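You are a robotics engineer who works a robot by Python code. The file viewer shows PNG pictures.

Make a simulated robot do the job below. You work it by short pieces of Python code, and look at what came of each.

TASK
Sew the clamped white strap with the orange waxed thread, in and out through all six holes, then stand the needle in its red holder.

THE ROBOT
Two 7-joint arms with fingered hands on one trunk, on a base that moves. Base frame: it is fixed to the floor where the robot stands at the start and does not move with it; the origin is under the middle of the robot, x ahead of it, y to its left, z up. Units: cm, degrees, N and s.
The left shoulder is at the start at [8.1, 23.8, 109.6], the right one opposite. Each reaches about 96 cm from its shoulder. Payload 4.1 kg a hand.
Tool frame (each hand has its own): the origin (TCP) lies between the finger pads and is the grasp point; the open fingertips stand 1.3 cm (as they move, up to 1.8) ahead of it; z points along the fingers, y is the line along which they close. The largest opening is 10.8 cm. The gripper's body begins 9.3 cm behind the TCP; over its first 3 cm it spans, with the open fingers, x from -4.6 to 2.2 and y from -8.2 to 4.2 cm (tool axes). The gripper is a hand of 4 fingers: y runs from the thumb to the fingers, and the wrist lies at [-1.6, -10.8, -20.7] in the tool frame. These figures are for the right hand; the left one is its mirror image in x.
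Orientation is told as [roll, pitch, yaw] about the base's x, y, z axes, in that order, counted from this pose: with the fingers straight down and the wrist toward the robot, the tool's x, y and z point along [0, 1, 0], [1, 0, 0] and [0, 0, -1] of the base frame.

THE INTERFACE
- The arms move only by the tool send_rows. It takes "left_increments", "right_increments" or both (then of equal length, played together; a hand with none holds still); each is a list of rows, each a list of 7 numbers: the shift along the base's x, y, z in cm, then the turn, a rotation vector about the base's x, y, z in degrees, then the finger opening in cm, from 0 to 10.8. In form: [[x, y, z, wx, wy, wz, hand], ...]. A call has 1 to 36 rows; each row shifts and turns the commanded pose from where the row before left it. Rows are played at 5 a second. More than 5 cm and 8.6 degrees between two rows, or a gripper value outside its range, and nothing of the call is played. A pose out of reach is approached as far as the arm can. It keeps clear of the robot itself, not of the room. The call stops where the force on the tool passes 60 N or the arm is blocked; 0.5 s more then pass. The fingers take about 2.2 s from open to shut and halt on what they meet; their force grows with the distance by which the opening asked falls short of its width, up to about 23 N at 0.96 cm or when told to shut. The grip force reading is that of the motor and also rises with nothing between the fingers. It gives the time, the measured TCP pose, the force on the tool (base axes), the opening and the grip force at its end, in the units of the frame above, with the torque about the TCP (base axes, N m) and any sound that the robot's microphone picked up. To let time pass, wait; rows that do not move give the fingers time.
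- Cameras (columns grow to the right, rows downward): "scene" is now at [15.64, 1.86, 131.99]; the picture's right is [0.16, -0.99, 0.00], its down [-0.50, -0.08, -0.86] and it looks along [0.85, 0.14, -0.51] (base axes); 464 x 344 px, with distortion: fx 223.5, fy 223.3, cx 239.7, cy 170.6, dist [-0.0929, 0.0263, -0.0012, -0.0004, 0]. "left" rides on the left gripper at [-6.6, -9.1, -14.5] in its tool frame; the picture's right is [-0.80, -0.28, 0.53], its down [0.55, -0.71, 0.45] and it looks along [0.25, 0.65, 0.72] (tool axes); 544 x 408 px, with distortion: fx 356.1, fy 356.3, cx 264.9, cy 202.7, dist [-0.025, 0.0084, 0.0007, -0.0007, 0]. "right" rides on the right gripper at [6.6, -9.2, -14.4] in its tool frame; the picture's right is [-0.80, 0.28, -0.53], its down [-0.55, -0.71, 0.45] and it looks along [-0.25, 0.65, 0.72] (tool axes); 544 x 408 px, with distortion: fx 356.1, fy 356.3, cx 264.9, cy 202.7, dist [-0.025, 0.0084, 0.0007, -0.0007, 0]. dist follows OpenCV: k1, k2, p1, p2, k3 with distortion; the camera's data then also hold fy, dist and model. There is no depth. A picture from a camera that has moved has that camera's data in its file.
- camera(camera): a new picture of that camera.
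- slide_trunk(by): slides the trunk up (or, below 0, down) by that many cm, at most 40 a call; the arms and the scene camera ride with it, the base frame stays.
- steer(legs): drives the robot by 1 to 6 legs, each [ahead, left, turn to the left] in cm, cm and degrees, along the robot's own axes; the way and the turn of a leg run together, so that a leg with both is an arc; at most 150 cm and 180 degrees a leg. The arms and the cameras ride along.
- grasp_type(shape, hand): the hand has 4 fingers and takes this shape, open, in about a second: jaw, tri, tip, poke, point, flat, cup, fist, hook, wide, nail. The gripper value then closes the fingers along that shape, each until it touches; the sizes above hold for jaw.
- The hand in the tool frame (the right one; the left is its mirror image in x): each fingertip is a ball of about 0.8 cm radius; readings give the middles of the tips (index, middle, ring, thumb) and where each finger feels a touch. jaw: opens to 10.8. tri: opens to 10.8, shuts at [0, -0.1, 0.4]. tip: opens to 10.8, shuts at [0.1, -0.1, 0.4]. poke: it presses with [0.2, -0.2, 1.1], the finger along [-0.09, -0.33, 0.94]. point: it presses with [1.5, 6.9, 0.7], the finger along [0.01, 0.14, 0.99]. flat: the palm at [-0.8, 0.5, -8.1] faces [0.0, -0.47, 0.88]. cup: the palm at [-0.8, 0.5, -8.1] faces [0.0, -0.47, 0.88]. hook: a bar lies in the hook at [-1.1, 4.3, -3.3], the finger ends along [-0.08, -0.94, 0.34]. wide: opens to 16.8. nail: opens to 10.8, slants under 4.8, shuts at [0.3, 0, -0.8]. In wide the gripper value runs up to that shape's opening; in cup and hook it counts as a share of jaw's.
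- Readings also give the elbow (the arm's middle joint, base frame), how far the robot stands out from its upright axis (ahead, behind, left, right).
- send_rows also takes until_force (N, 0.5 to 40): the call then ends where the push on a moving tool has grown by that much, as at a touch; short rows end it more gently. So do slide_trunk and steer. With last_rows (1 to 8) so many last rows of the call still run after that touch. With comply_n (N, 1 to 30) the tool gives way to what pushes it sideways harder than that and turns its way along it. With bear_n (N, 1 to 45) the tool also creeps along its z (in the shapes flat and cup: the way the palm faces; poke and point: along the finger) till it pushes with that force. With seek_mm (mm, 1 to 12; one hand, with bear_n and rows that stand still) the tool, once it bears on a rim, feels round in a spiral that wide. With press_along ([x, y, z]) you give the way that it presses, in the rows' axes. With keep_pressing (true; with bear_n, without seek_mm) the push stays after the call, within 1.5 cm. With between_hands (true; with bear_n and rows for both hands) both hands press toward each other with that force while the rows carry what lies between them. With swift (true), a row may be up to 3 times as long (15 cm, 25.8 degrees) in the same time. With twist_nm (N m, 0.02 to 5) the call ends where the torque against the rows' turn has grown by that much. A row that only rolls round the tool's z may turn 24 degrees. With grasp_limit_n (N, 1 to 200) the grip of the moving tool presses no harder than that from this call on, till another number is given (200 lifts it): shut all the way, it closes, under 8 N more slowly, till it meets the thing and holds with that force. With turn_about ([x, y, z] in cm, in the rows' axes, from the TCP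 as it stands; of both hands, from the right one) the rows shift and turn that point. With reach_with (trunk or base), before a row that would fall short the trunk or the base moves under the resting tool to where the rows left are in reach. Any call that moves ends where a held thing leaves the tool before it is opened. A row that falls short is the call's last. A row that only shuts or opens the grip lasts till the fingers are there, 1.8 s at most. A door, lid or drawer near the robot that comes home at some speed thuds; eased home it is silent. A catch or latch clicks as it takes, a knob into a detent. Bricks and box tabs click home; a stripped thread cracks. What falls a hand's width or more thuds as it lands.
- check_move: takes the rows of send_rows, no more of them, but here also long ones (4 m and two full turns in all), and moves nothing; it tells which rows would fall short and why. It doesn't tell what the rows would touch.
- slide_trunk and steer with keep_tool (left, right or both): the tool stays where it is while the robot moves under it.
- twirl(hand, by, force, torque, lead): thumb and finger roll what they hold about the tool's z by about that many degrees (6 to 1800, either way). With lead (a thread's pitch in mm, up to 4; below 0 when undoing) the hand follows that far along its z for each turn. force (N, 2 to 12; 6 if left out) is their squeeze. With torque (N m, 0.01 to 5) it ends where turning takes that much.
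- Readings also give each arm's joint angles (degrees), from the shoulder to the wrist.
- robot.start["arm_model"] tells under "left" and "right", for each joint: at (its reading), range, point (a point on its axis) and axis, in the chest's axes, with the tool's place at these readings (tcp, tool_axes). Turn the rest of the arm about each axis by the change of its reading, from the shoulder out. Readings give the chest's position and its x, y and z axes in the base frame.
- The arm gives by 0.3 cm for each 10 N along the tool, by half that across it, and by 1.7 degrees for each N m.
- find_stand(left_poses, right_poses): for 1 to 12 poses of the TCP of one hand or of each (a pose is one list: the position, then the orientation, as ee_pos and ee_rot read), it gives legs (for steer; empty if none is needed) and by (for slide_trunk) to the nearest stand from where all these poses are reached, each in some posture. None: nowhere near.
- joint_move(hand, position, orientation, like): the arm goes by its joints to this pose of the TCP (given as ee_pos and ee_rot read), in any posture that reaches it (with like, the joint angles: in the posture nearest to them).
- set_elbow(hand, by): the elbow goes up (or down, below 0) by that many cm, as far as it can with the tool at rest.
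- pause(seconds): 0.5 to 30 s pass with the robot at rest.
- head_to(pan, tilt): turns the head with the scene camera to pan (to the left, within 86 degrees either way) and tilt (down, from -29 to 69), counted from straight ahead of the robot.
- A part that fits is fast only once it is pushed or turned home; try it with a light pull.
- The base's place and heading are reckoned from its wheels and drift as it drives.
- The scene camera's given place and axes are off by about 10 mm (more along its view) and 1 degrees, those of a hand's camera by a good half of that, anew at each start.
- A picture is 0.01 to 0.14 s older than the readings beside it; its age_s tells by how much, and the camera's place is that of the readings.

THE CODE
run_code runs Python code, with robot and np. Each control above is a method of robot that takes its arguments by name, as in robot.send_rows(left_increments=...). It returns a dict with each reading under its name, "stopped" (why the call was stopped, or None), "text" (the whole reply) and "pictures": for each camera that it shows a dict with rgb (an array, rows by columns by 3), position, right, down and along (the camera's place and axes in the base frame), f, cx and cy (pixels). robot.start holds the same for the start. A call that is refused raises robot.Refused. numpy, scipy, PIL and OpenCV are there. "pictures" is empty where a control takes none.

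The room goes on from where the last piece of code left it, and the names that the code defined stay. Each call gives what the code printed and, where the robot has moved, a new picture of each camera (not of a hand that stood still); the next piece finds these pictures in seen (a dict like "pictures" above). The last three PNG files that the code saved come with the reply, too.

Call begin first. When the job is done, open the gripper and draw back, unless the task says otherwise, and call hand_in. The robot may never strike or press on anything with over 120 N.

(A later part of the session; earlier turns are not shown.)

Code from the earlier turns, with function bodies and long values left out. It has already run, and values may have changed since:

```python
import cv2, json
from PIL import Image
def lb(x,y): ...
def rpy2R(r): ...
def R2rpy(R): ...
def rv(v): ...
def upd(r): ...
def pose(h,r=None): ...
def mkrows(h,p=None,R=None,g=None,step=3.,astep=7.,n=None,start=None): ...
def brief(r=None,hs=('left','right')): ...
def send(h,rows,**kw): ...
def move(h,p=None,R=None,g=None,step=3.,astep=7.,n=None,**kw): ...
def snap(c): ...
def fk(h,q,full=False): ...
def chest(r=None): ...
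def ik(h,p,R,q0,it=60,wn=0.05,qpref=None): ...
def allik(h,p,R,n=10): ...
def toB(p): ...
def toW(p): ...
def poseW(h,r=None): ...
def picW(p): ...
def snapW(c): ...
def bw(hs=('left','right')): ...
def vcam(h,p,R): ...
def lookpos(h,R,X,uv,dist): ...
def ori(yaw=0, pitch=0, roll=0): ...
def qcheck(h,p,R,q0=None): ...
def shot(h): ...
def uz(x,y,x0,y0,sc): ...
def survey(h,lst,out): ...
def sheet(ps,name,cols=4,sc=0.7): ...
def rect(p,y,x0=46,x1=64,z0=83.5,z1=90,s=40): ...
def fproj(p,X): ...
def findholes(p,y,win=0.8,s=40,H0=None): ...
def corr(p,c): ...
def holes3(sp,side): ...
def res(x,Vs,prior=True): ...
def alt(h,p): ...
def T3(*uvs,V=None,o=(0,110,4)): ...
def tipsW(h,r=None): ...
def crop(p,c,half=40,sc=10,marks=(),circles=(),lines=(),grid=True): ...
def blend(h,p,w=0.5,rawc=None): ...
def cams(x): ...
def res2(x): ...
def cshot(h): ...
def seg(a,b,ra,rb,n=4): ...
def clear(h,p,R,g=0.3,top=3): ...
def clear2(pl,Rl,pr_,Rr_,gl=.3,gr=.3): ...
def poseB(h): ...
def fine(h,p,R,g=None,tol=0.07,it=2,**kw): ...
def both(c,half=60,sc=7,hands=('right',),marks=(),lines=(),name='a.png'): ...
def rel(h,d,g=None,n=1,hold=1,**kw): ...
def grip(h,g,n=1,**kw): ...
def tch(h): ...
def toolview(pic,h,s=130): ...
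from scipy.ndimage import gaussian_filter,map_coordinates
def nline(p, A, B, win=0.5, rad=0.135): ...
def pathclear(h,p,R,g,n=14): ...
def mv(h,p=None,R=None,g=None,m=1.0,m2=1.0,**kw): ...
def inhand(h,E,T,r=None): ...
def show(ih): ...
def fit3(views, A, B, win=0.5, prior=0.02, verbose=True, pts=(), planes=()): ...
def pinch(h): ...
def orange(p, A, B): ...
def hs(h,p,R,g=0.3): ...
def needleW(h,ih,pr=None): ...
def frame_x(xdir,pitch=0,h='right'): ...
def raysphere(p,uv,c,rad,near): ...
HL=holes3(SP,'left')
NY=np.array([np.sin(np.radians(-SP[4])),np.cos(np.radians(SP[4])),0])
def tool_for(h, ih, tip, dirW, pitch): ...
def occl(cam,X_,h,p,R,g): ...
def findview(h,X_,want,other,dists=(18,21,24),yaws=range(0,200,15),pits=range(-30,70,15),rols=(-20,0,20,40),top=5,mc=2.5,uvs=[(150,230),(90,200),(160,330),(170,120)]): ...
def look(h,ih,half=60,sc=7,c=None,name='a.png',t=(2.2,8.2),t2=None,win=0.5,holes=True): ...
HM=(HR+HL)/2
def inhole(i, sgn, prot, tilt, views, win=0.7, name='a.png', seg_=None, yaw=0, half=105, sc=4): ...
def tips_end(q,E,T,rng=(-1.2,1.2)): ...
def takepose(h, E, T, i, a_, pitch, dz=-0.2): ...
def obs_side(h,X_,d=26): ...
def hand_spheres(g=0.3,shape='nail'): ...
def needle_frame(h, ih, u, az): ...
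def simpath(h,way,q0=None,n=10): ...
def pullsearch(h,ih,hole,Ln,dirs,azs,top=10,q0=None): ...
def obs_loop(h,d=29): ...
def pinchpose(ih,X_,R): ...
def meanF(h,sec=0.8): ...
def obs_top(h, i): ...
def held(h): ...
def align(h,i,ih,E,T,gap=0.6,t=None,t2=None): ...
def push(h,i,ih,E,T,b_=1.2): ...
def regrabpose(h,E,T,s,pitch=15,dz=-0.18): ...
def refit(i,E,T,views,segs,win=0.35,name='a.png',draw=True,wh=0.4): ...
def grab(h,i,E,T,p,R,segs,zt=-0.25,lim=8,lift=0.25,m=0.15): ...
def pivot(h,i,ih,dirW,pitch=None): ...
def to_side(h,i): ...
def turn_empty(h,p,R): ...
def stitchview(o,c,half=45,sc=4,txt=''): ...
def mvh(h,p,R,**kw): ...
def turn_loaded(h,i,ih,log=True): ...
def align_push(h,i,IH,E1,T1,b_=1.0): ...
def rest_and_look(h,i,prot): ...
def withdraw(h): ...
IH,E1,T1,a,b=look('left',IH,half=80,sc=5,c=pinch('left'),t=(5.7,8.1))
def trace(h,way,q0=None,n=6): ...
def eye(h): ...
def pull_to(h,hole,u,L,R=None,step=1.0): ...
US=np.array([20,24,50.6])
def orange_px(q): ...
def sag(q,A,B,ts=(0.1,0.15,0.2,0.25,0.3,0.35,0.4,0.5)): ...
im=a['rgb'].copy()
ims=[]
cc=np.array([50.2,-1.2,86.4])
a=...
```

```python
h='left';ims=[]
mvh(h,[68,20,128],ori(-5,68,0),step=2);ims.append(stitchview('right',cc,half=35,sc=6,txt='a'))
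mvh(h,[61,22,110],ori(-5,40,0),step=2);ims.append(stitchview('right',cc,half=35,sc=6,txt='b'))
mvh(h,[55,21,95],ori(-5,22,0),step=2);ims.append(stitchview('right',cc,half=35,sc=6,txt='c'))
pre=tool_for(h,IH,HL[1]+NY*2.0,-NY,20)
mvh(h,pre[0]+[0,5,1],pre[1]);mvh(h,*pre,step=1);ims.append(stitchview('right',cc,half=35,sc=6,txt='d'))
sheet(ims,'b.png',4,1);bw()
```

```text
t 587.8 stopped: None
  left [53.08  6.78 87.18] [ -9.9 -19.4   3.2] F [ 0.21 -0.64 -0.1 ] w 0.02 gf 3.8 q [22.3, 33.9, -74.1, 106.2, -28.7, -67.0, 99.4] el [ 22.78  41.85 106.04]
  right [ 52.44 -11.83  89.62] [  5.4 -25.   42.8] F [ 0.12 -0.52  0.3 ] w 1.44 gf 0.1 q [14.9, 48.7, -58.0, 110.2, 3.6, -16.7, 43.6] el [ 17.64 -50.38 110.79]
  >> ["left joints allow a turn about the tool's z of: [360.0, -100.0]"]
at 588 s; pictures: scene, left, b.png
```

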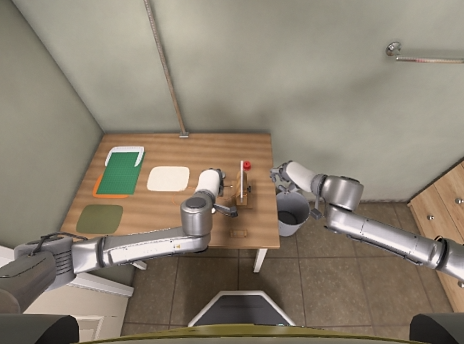

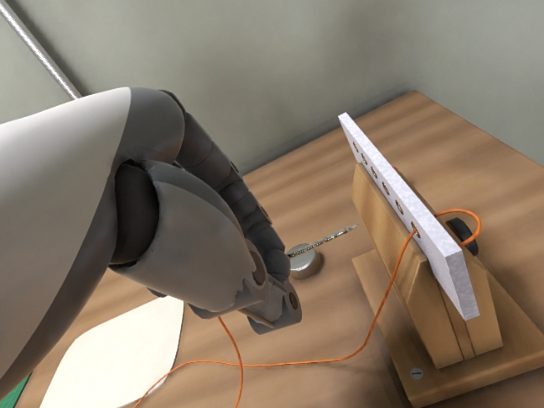

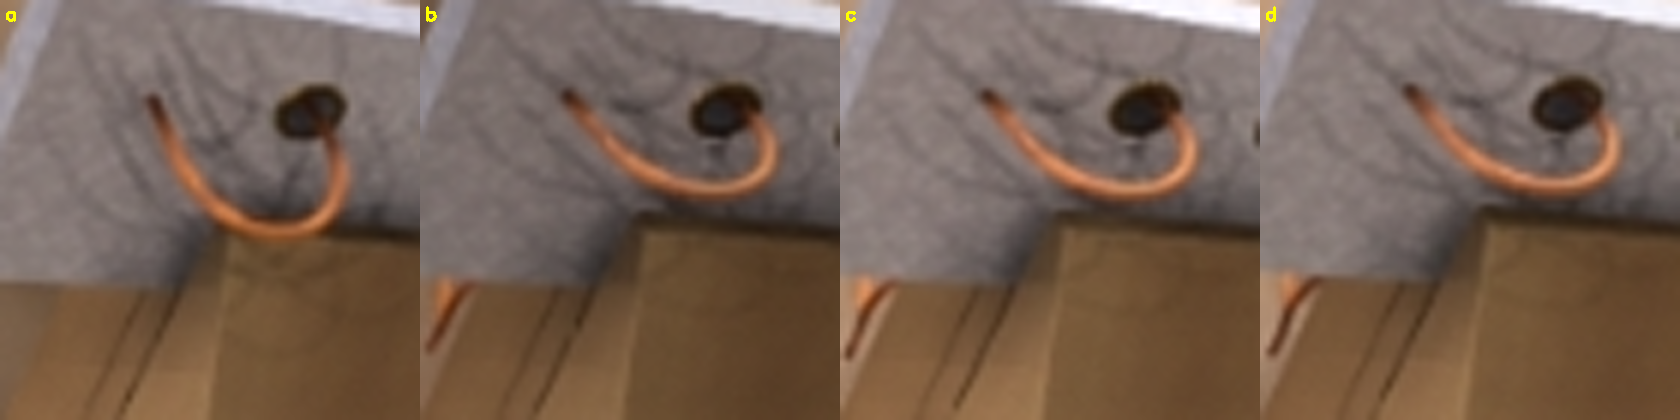

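```python
po,Ro=obs_top('right',1);mv('right',po+[0,-3,1],Ro,step=2);mv('right',po,Ro,step=1.5,m=0.8)
IH,E1,T1,a,b=look('left',IH,t=(8.5-IH['s']+1.1,8.1))
```

```text
view 19.6 [ 0.14 -0.05];  view 21.8 [0.19 0.41];
  view 19.8 [ 0.04 -0.01];  view 21.8 [0. 0.];
c [-0.33  0.07 -0.28] d [-0.96 -0.04  0.28] s 4.43 ang -16.1 yaw -2.2 tip [53.37  2.21 87.05] dir [ 0.05 -0.99 -0.12]
at 592 s; pictures: scene, right, a.png
```

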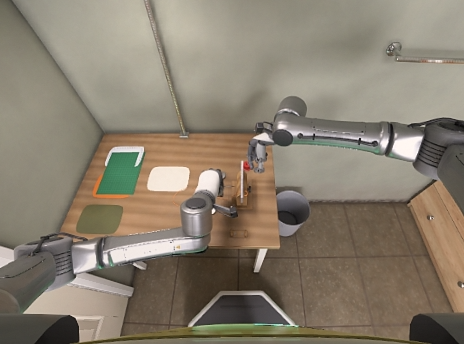

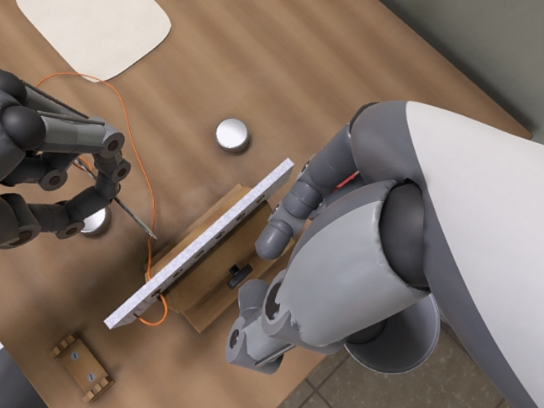

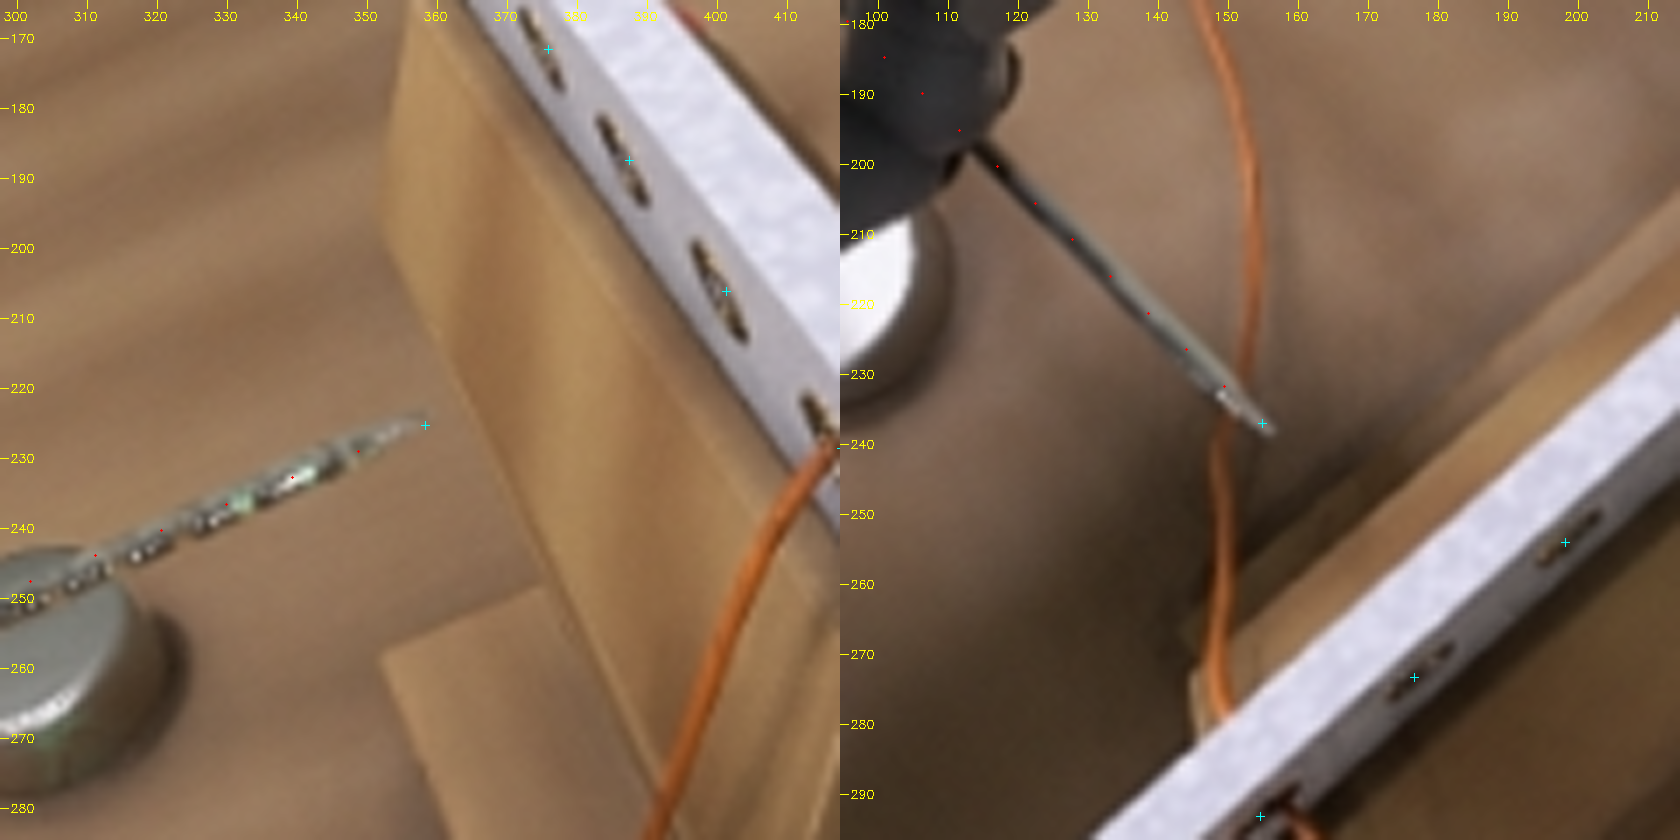

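```python
for k in range(4):
    IH,E1,T1,err=align('left',1,IH,E1,T1)
    if np.hypot(err[0],err[2])<0.085: break
```

```text
view 26.5 [-0.07  0.09];  view 24.6 [0.13 0.06];
  view 26.5 [-0.05  0.01];  view 24.5 [ 0.05 -0.01];
c [-0.29  0.08 -0.14] d [-0.97 -0.02  0.25] s 4.43 ang -14.3 yaw -1.0 tip [52.89  0.69 87.36] dir [-0.01 -1.    0.04]
err [-0.03  0.03 -0.04]
at 594 s; pictures: scene, left, a.png
```

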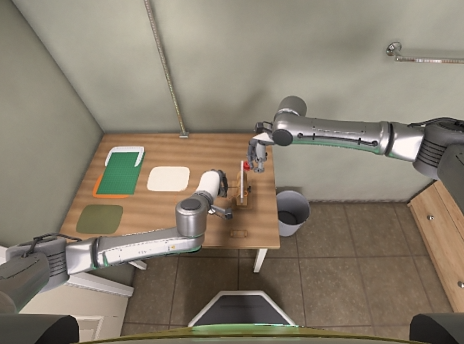

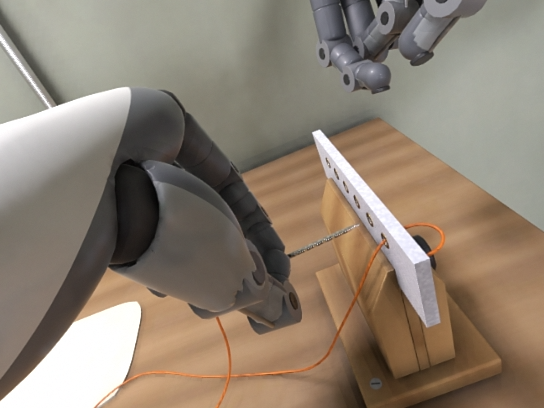

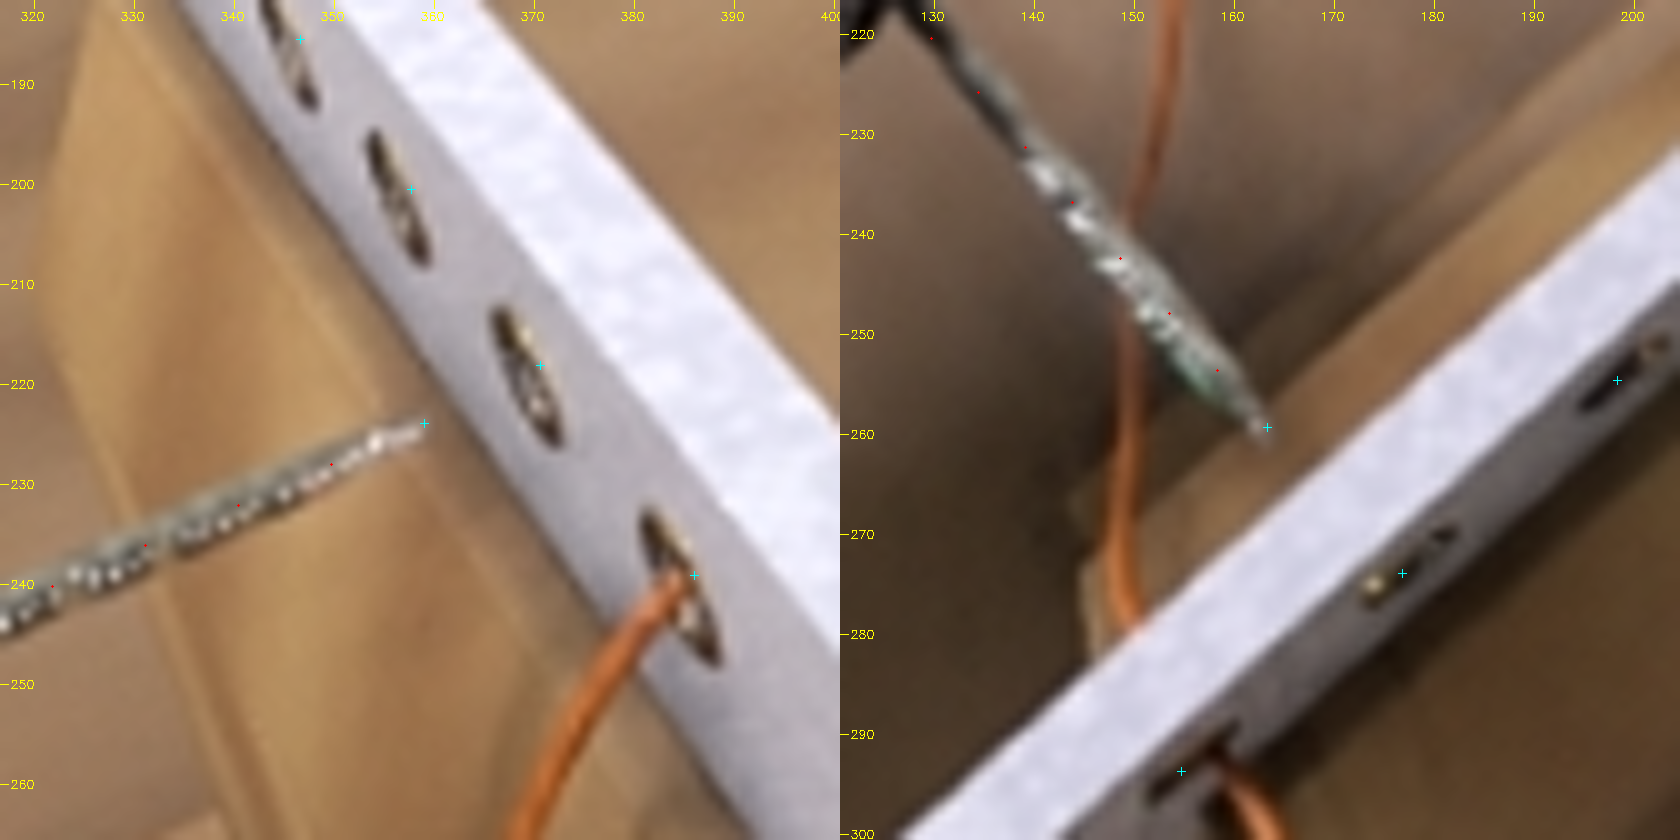

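```python
prot,st=push('left',1,IH,E1,T1,1.0)
a=cshot('left');b=cshot('right');E1,T1=needleW('left',IH)
sheet([crop(q,fproj(q,HM[1])[0],70,6,lines=[(E1,T1)],marks=[T1]) for q in (a,b)],'b.png',2,1)
```

```text
left tips [-0.33, 0.45, -0.89] [-0.24, -0.61, -0.88] touch [[-0.23, -0.11, -0.19], None, None, [-0.17, -0.14, -0.15]] w 0.02 gf 3.5 F [ 1.2  -0.08  0.8 ] mean None
protrusion 2.7048087171284787
at 597 s; pictures: scene, left, b.png
```

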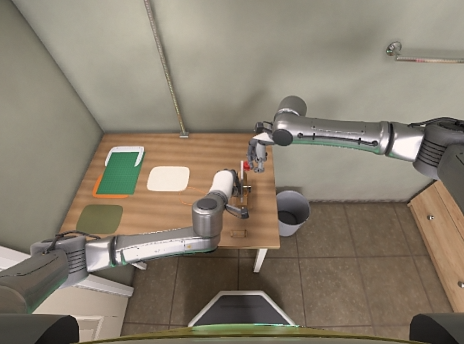

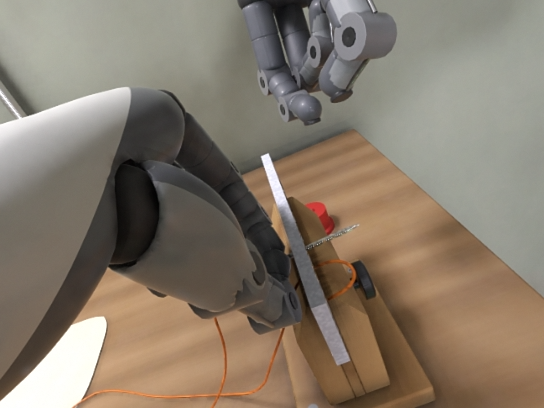

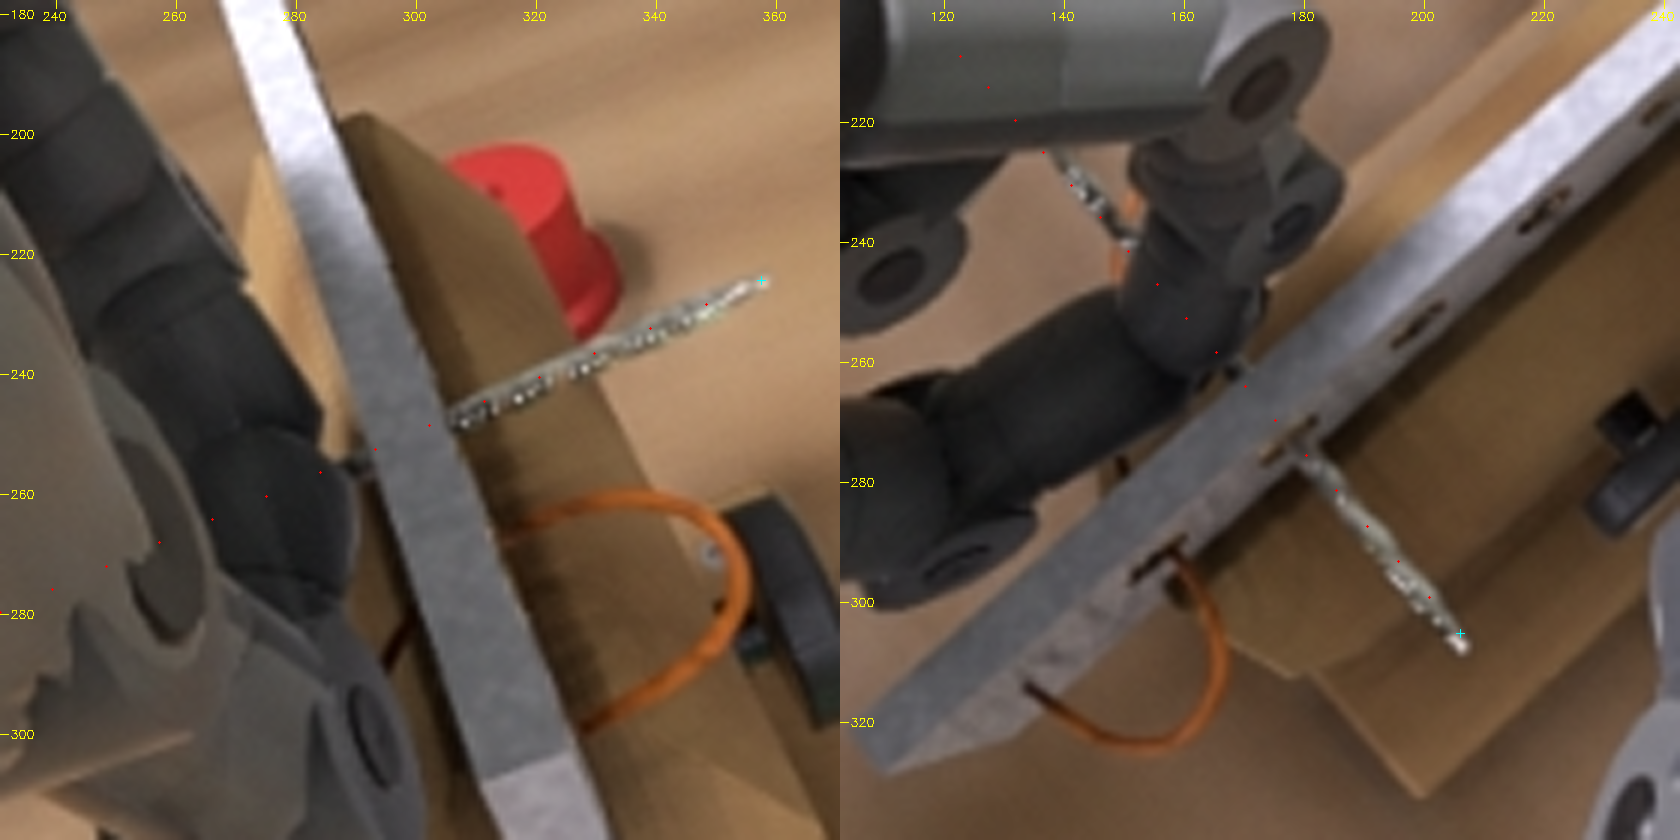

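```python
E1,T1=rest_and_look('left',1,prot+0.08)
```

```text
left tips [-0.32, 1.36, -0.87] [-0.07, -1.53, -0.91] touch None w 1.32 gf 0.0 F [-0.27 -0.47  0.3 ] mean [-0.13  0.07  0.1 ]
  view 25.8 [0.1 0.4];  view 21.8 [0.26 0.7 ];
  view 26.2 [-0.01  0.01];  view 22.5 [0.   0.05];
tilt 22.4 yaw 15.4 off hole [ 0.08 -0.   -0.03]
[(1.03, 'clamp'), (2.04, 'strap'), (2.13, 'clampT')]
  view 27.4 [0.05 0.01];  view 21.2 [0.04 0.01];
  view 27.3 [0. 0.];  view 21.3 [-0.01  0.03];
tilt 21.8 yaw 14.8 off hole [ 0.07 -0.   -0.01] prot 2.51
c [-0.05  0.03  1.01] d [-0.98 -0.04  0.2 ] s 7.91 ang -11.6 yaw -2.1
at 602 s; pictures: scene, left, a.png, b.png
```

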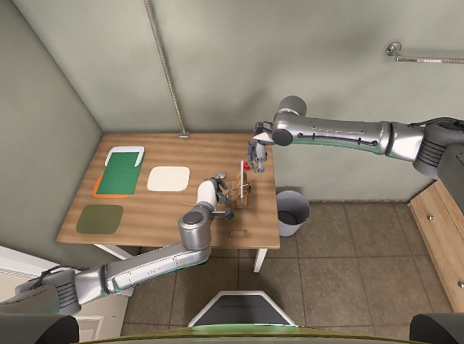

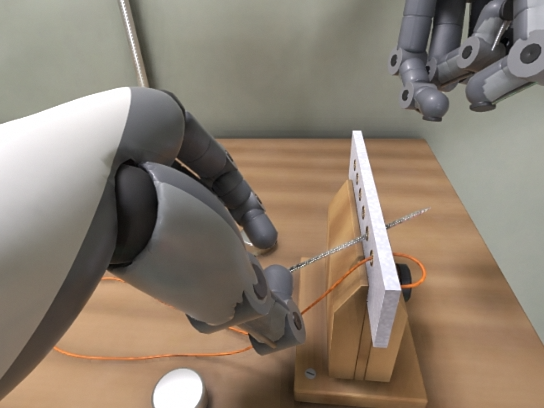

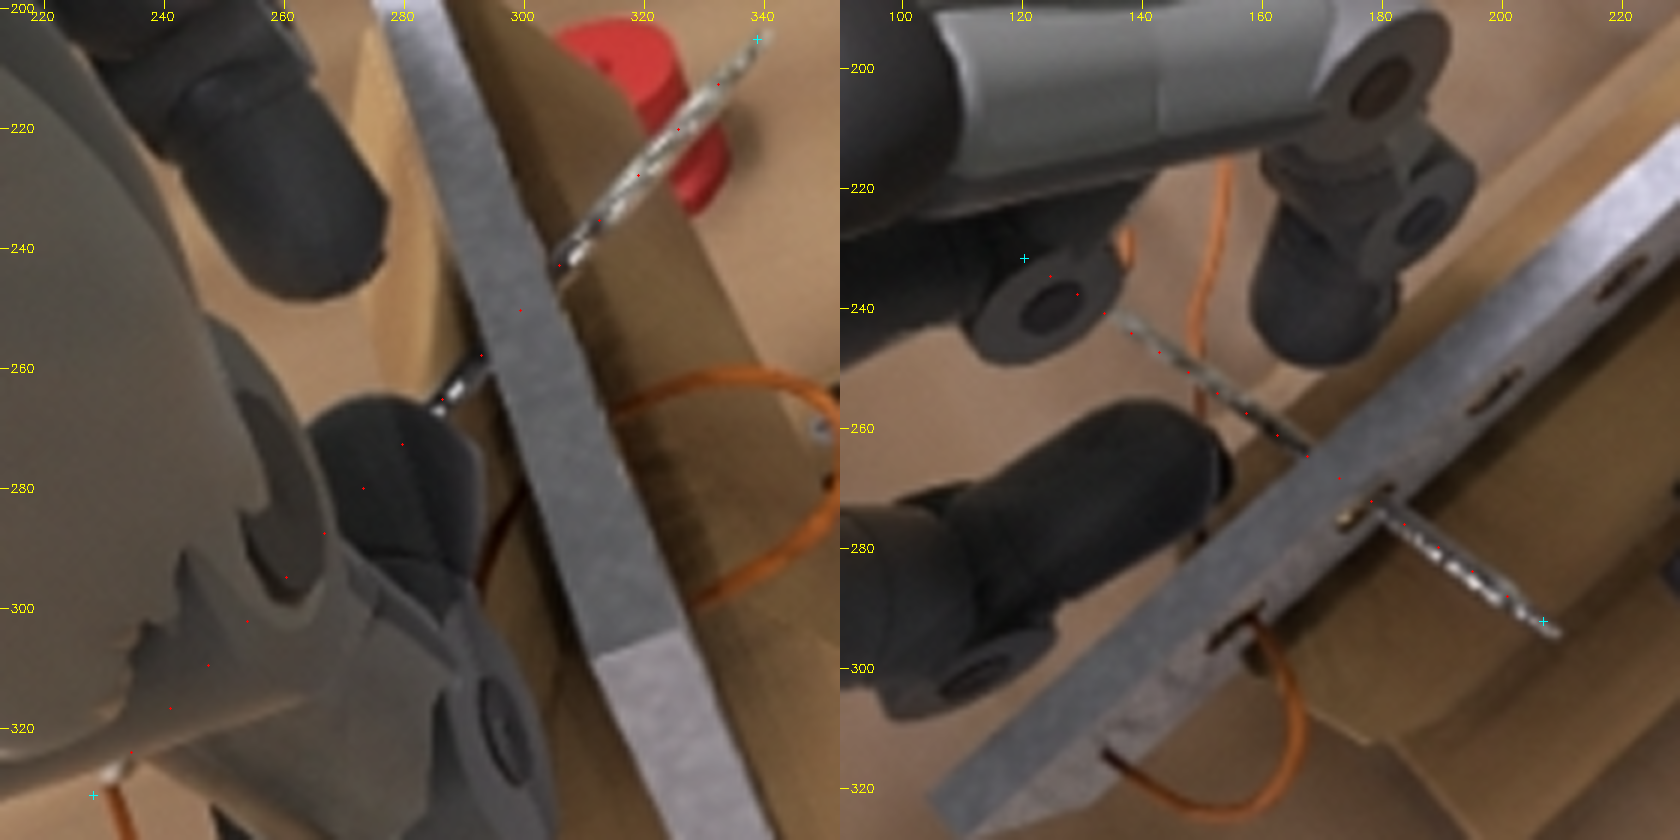

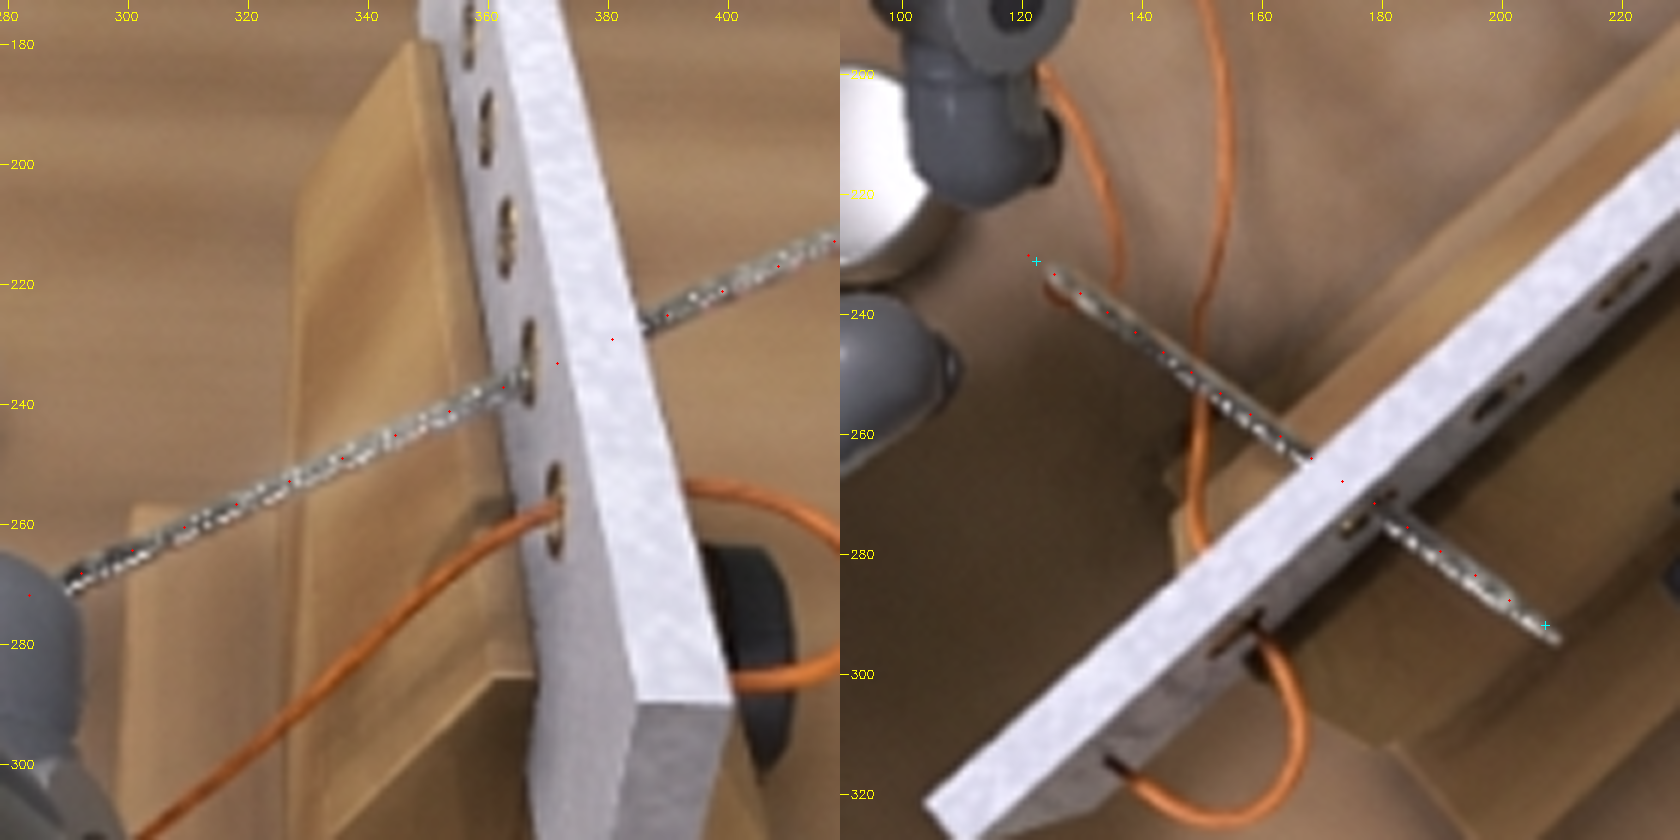

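```python
def regrab_push(h,i,E1,T1,prot):
    o='left' if h=='right' else 'right';sgn=1 if h=='right' else -1
    t1=8.5-prot-1.0;segs=[(2.6,t1),(2.4,t1-0.4)]
    p2,R2=regrabpose(h,E1,T1,7.45)
    E1,T1,ih=grab(h,i,E1,T1,p2,R2,segs)
    a=cshot(h);b=cshot(o);E1,T1=refit(i,E1,T1,[a,b],segs,name='b.png');IH=inhand(h,E1,T1);print(show(IH))
    r=pivot(h,i,IH,sgn*NY);E1,T1=needleW(h,IH)
    a=cshot(h);b=cshot(o);E1,T1=refit(i,E1,T1,[a,b],segs,name='b.png');IH=inhand(h,E1,T1);print(show(IH))
    assert abs((T1-E1)@NY)/8.5>0.99
    prot,st=push(h,i,IH,E1,T1,1.0);print(prot,st);assert not st
    return IH,prot
def let_rest(h,i,prot):
    o='left' if h=='right' else 'right';sgn=1 if h=='right' else -1
    grip(h,1.4,1);upd(robot.pause(seconds=0.8));tch(h)
    a=cshot(h);b=cshot(o)
    return inhole(i,sgn,prot-0.15,-23,[a,b])
d=(T1-E1)/8.5;E1=E1+0.25*d;T1=T1+0.25*d
IH,prot=regrab_push('left',1,E1,T1,2.76)
E1,T1=let_rest('left',1,prot)
```

```text
view 26.6 [0.06 0.04];  view 24.8 [0.01 0.  ];
  view 26.6 [0.   0.01];  view 24.6 [0. 0.];
tilt 21.4 yaw 13.9 off hole [ 0.05 -0.    0.04] prot 2.75
c [-0.3   0.06 -0.19] d [-0.98 -0.04  0.2 ] s 7.24 ang -11.5 yaw -2.3
left tips [-0.25, 0.62, -0.71] [-0.29, -0.54, -0.8] touch None w 0.01 gf 7.2 F [ 0.08 -0.11  0.6 ] mean [-0.02  0.03  0.01]
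left tips [-0.25, 0.62, -0.71] [-0.29, -0.54, -0.8] touch None w 0.01 gf 7.2 F [ 0.08 -0.11  0.6 ] mean [-0.02  0.03  0.01]
Traceback (most recent call last):
  File "code116", line 18, in <module>
    IH,prot=regrab_push('left',1,E1,T1,2.76)
            ~~~~~~~~~~~^^^^^^^^^^^^^^^^^^^^^
  File "code116", line 5, in regrab_push
    E1,T1,ih=grab(h,i,E1,T1,p2,R2,segs)
             ~~~~^^^^^^^^^^^^^^^^^^^^^^
  File "code86", line 17, in grab
    grip(h,0,3,grasp_limit_n=lim);tch(h);held(h)
                                         ~~~~^^^
  File "code81", line 5, in held
    assert ok,'needle not felt';return ok
           ^^
AssertionError: needle not felt
at 604 s; pictures: scene, left, a.png
```

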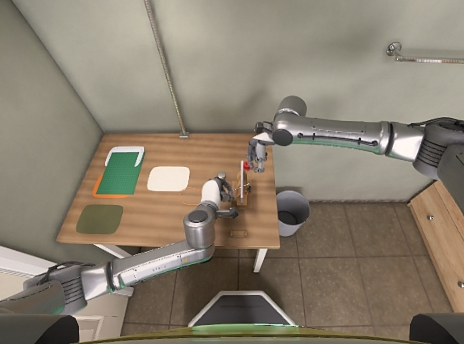

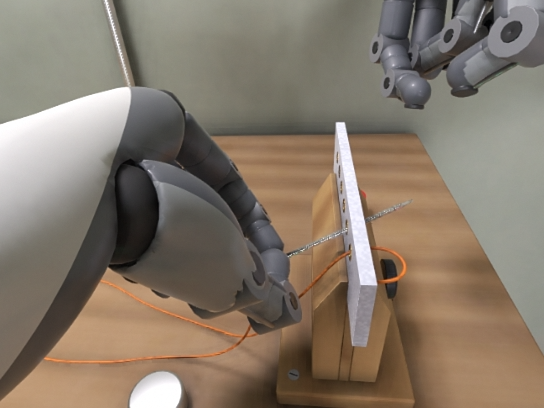

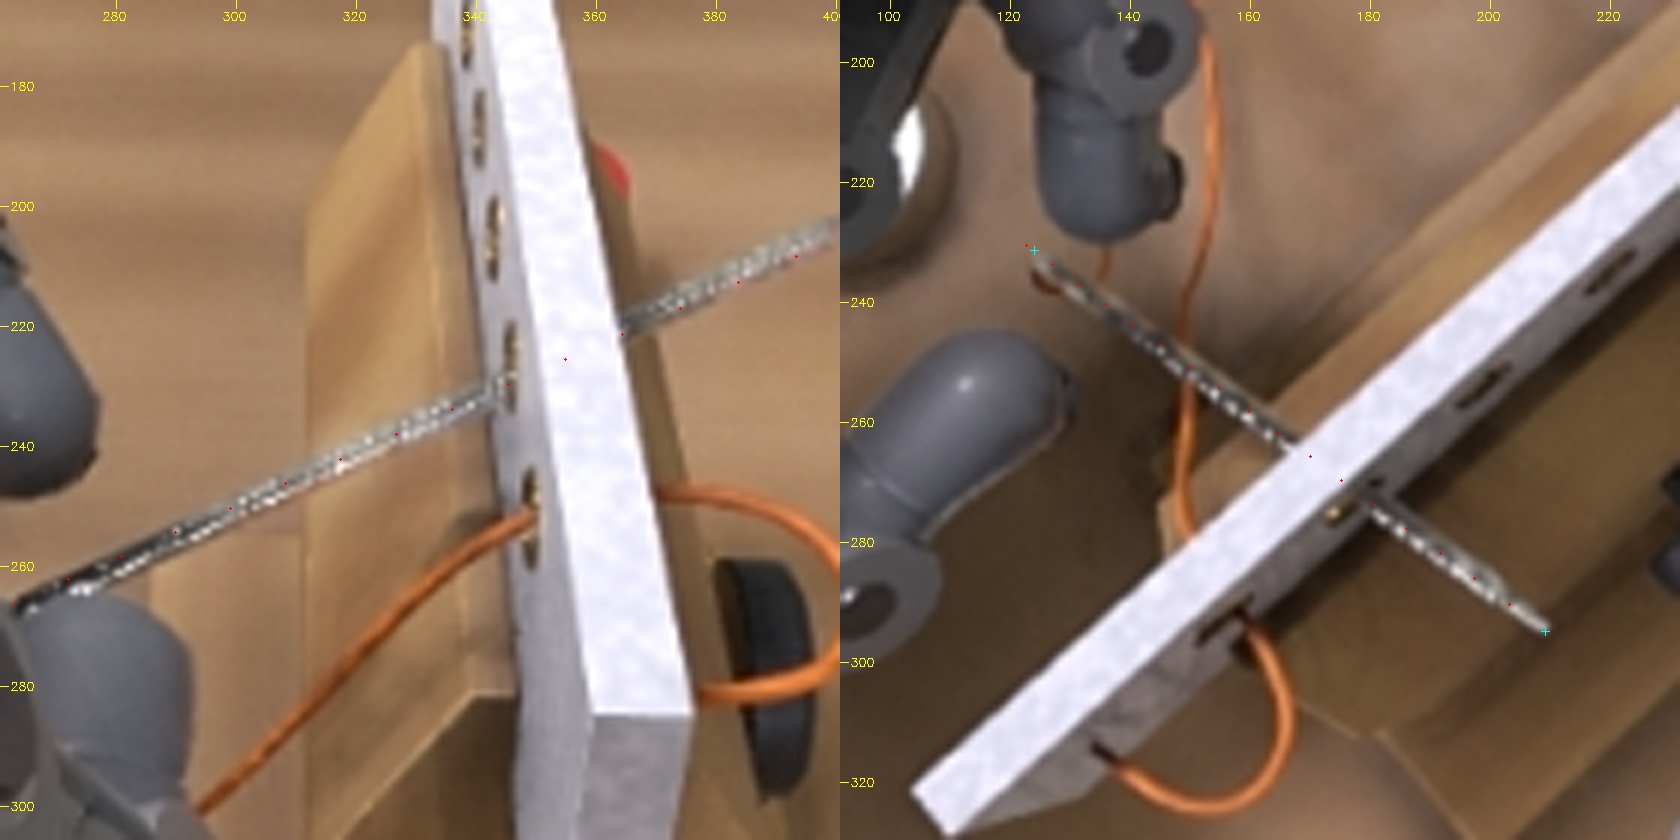

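```python
d=(T1-E1)/8.5
a=cshot('left');b=cshot('right');E1,T1=refit(1,E1,T1,[a,b],[(2.6,4.7),(2.4,4.3)],draw=False);ih=inhand('left',E1,T1);print(show(ih));tch('left')
sheet([crop(q,fproj(q,pinch('left'))[0],45,9,lines=[(E1,T1)],marks=[pinch('left')]) for q in (a,b)],'a.png',2,1)
```

```text
view 27.0 [0.09 0.06];  view 22.7 [0.11 0.03];
  view 27.0 [0.   0.01];  view 22.6 [0. 0.];
tilt 22.6 yaw 12.0 off hole [ 0.05 -0.    0.06] prot 2.74
c [-0.28  0.17 -0.07] d [-0.98 -0.07  0.17] s 7.27 ang -9.9 yaw -3.7
left tips [-0.25, 0.62, -0.71] [-0.29, -0.54, -0.8] touch None w 0.01 gf 7.2 F [ 0.08 -0.11  0.6 ] mean [-0.02  0.03  0.01]
at 604 s; pictures: a.png
```

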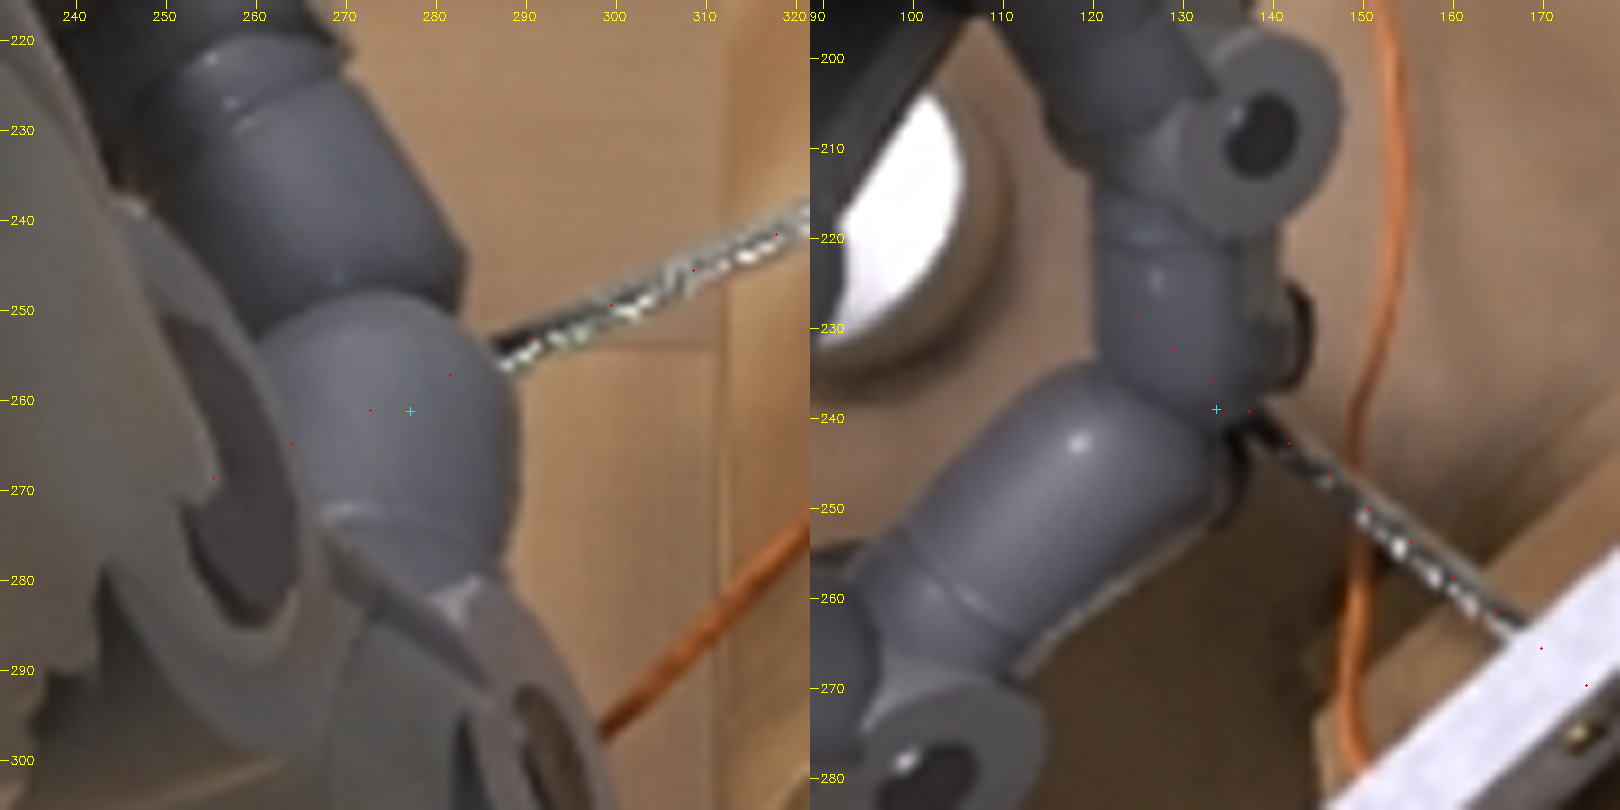

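```python
grip('left',1.3,1);upd(robot.pause(seconds=0.5))
p2,R2=regrabpose('left',E1,T1,7.45,dz=-0.26)
E1,T1,ih=grab('left',1,E1,T1,p2,R2,[(2.6,4.7),(2.4,4.3)],zt=-0.33)
a=cshot('left');b=cshot('right');E1,T1=refit(1,E1,T1,[a,b],[(2.6,4.7),(2.4,4.3)],name='b.png');IH=inhand('left',E1,T1);print(show(IH))
```

```text
view 27.4 [-0.1 -0.1];  view 24.8 [-0.01 -0.01];
  view 27.4 [0. 0.];  view 24.8 [0.   0.01];
tilt 23.6 yaw 11.6 off hole [ 0.01 -0.   -0.03] prot 2.78
c [-0.29  0.02 -0.19] d [-0.98 -0.03  0.17] s 7.46 ang -9.9 yaw -1.6
  view 27.5 [0.08 0.05];  view 23.9 [0.01 0.01];
  view 27.5 [-0.01  0.01];  view 24.1 [-0.01  0.01];
tilt 22.9 yaw 11.9 off hole [ 0.04 -0.    0.02] prot 2.75
c [-0.34  0.08 -0.44] d [-0.98 -0.03  0.19] s 7.45 ang -10.7 yaw -1.5
  view 28.2 [-0.01  0.  ];  view 25.6 [0. 0.];
  view 28.2 [0. 0.];  view 25.6 [0.   0.01];
tilt 23.1 yaw 11.9 off hole [ 0.04 -0.    0.01] prot 2.75
c [-0.33  0.07 -0.4 ] d [-0.98 -0.03  0.18] s 7.46 ang -10.5 yaw -1.5
left tips [-0.27, 0.54, -0.84] [-0.28, -0.64, -0.91] touch [[-0.13, 0.11, -0.33], None, None, [-0.36, -0.14, -0.32]] w 0.01 gf 5.1 F [0.41 0.75 0.2 ] mean [ 0.   -0.13  0.62]
left tips [-0.27, 0.54, -0.84] [-0.28, -0.64, -0.91] touch [[-0.22, -0.01, -0.18], None, None, [-0.32, -0.05, -0.15]] w 0.01 gf 5.3 F [0.23 0.17 0.  ] mean None
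  view 27.9 [ 0.01 -0.04];  view 24.2 [0.08 0.06];
  view 27.9 [ 0.   -0.01];  view 24.3 [-0.01  0.03];
tilt 23.0 yaw 10.6 off hole [ 0.05 -0.   -0.05] prot 2.78
c [-0.29  0.17 -0.11] d [-0.98 -0.05  0.18] s 7.48 ang -10.3 yaw -2.7
at 610 s; pictures: scene, a.png, b.png
```

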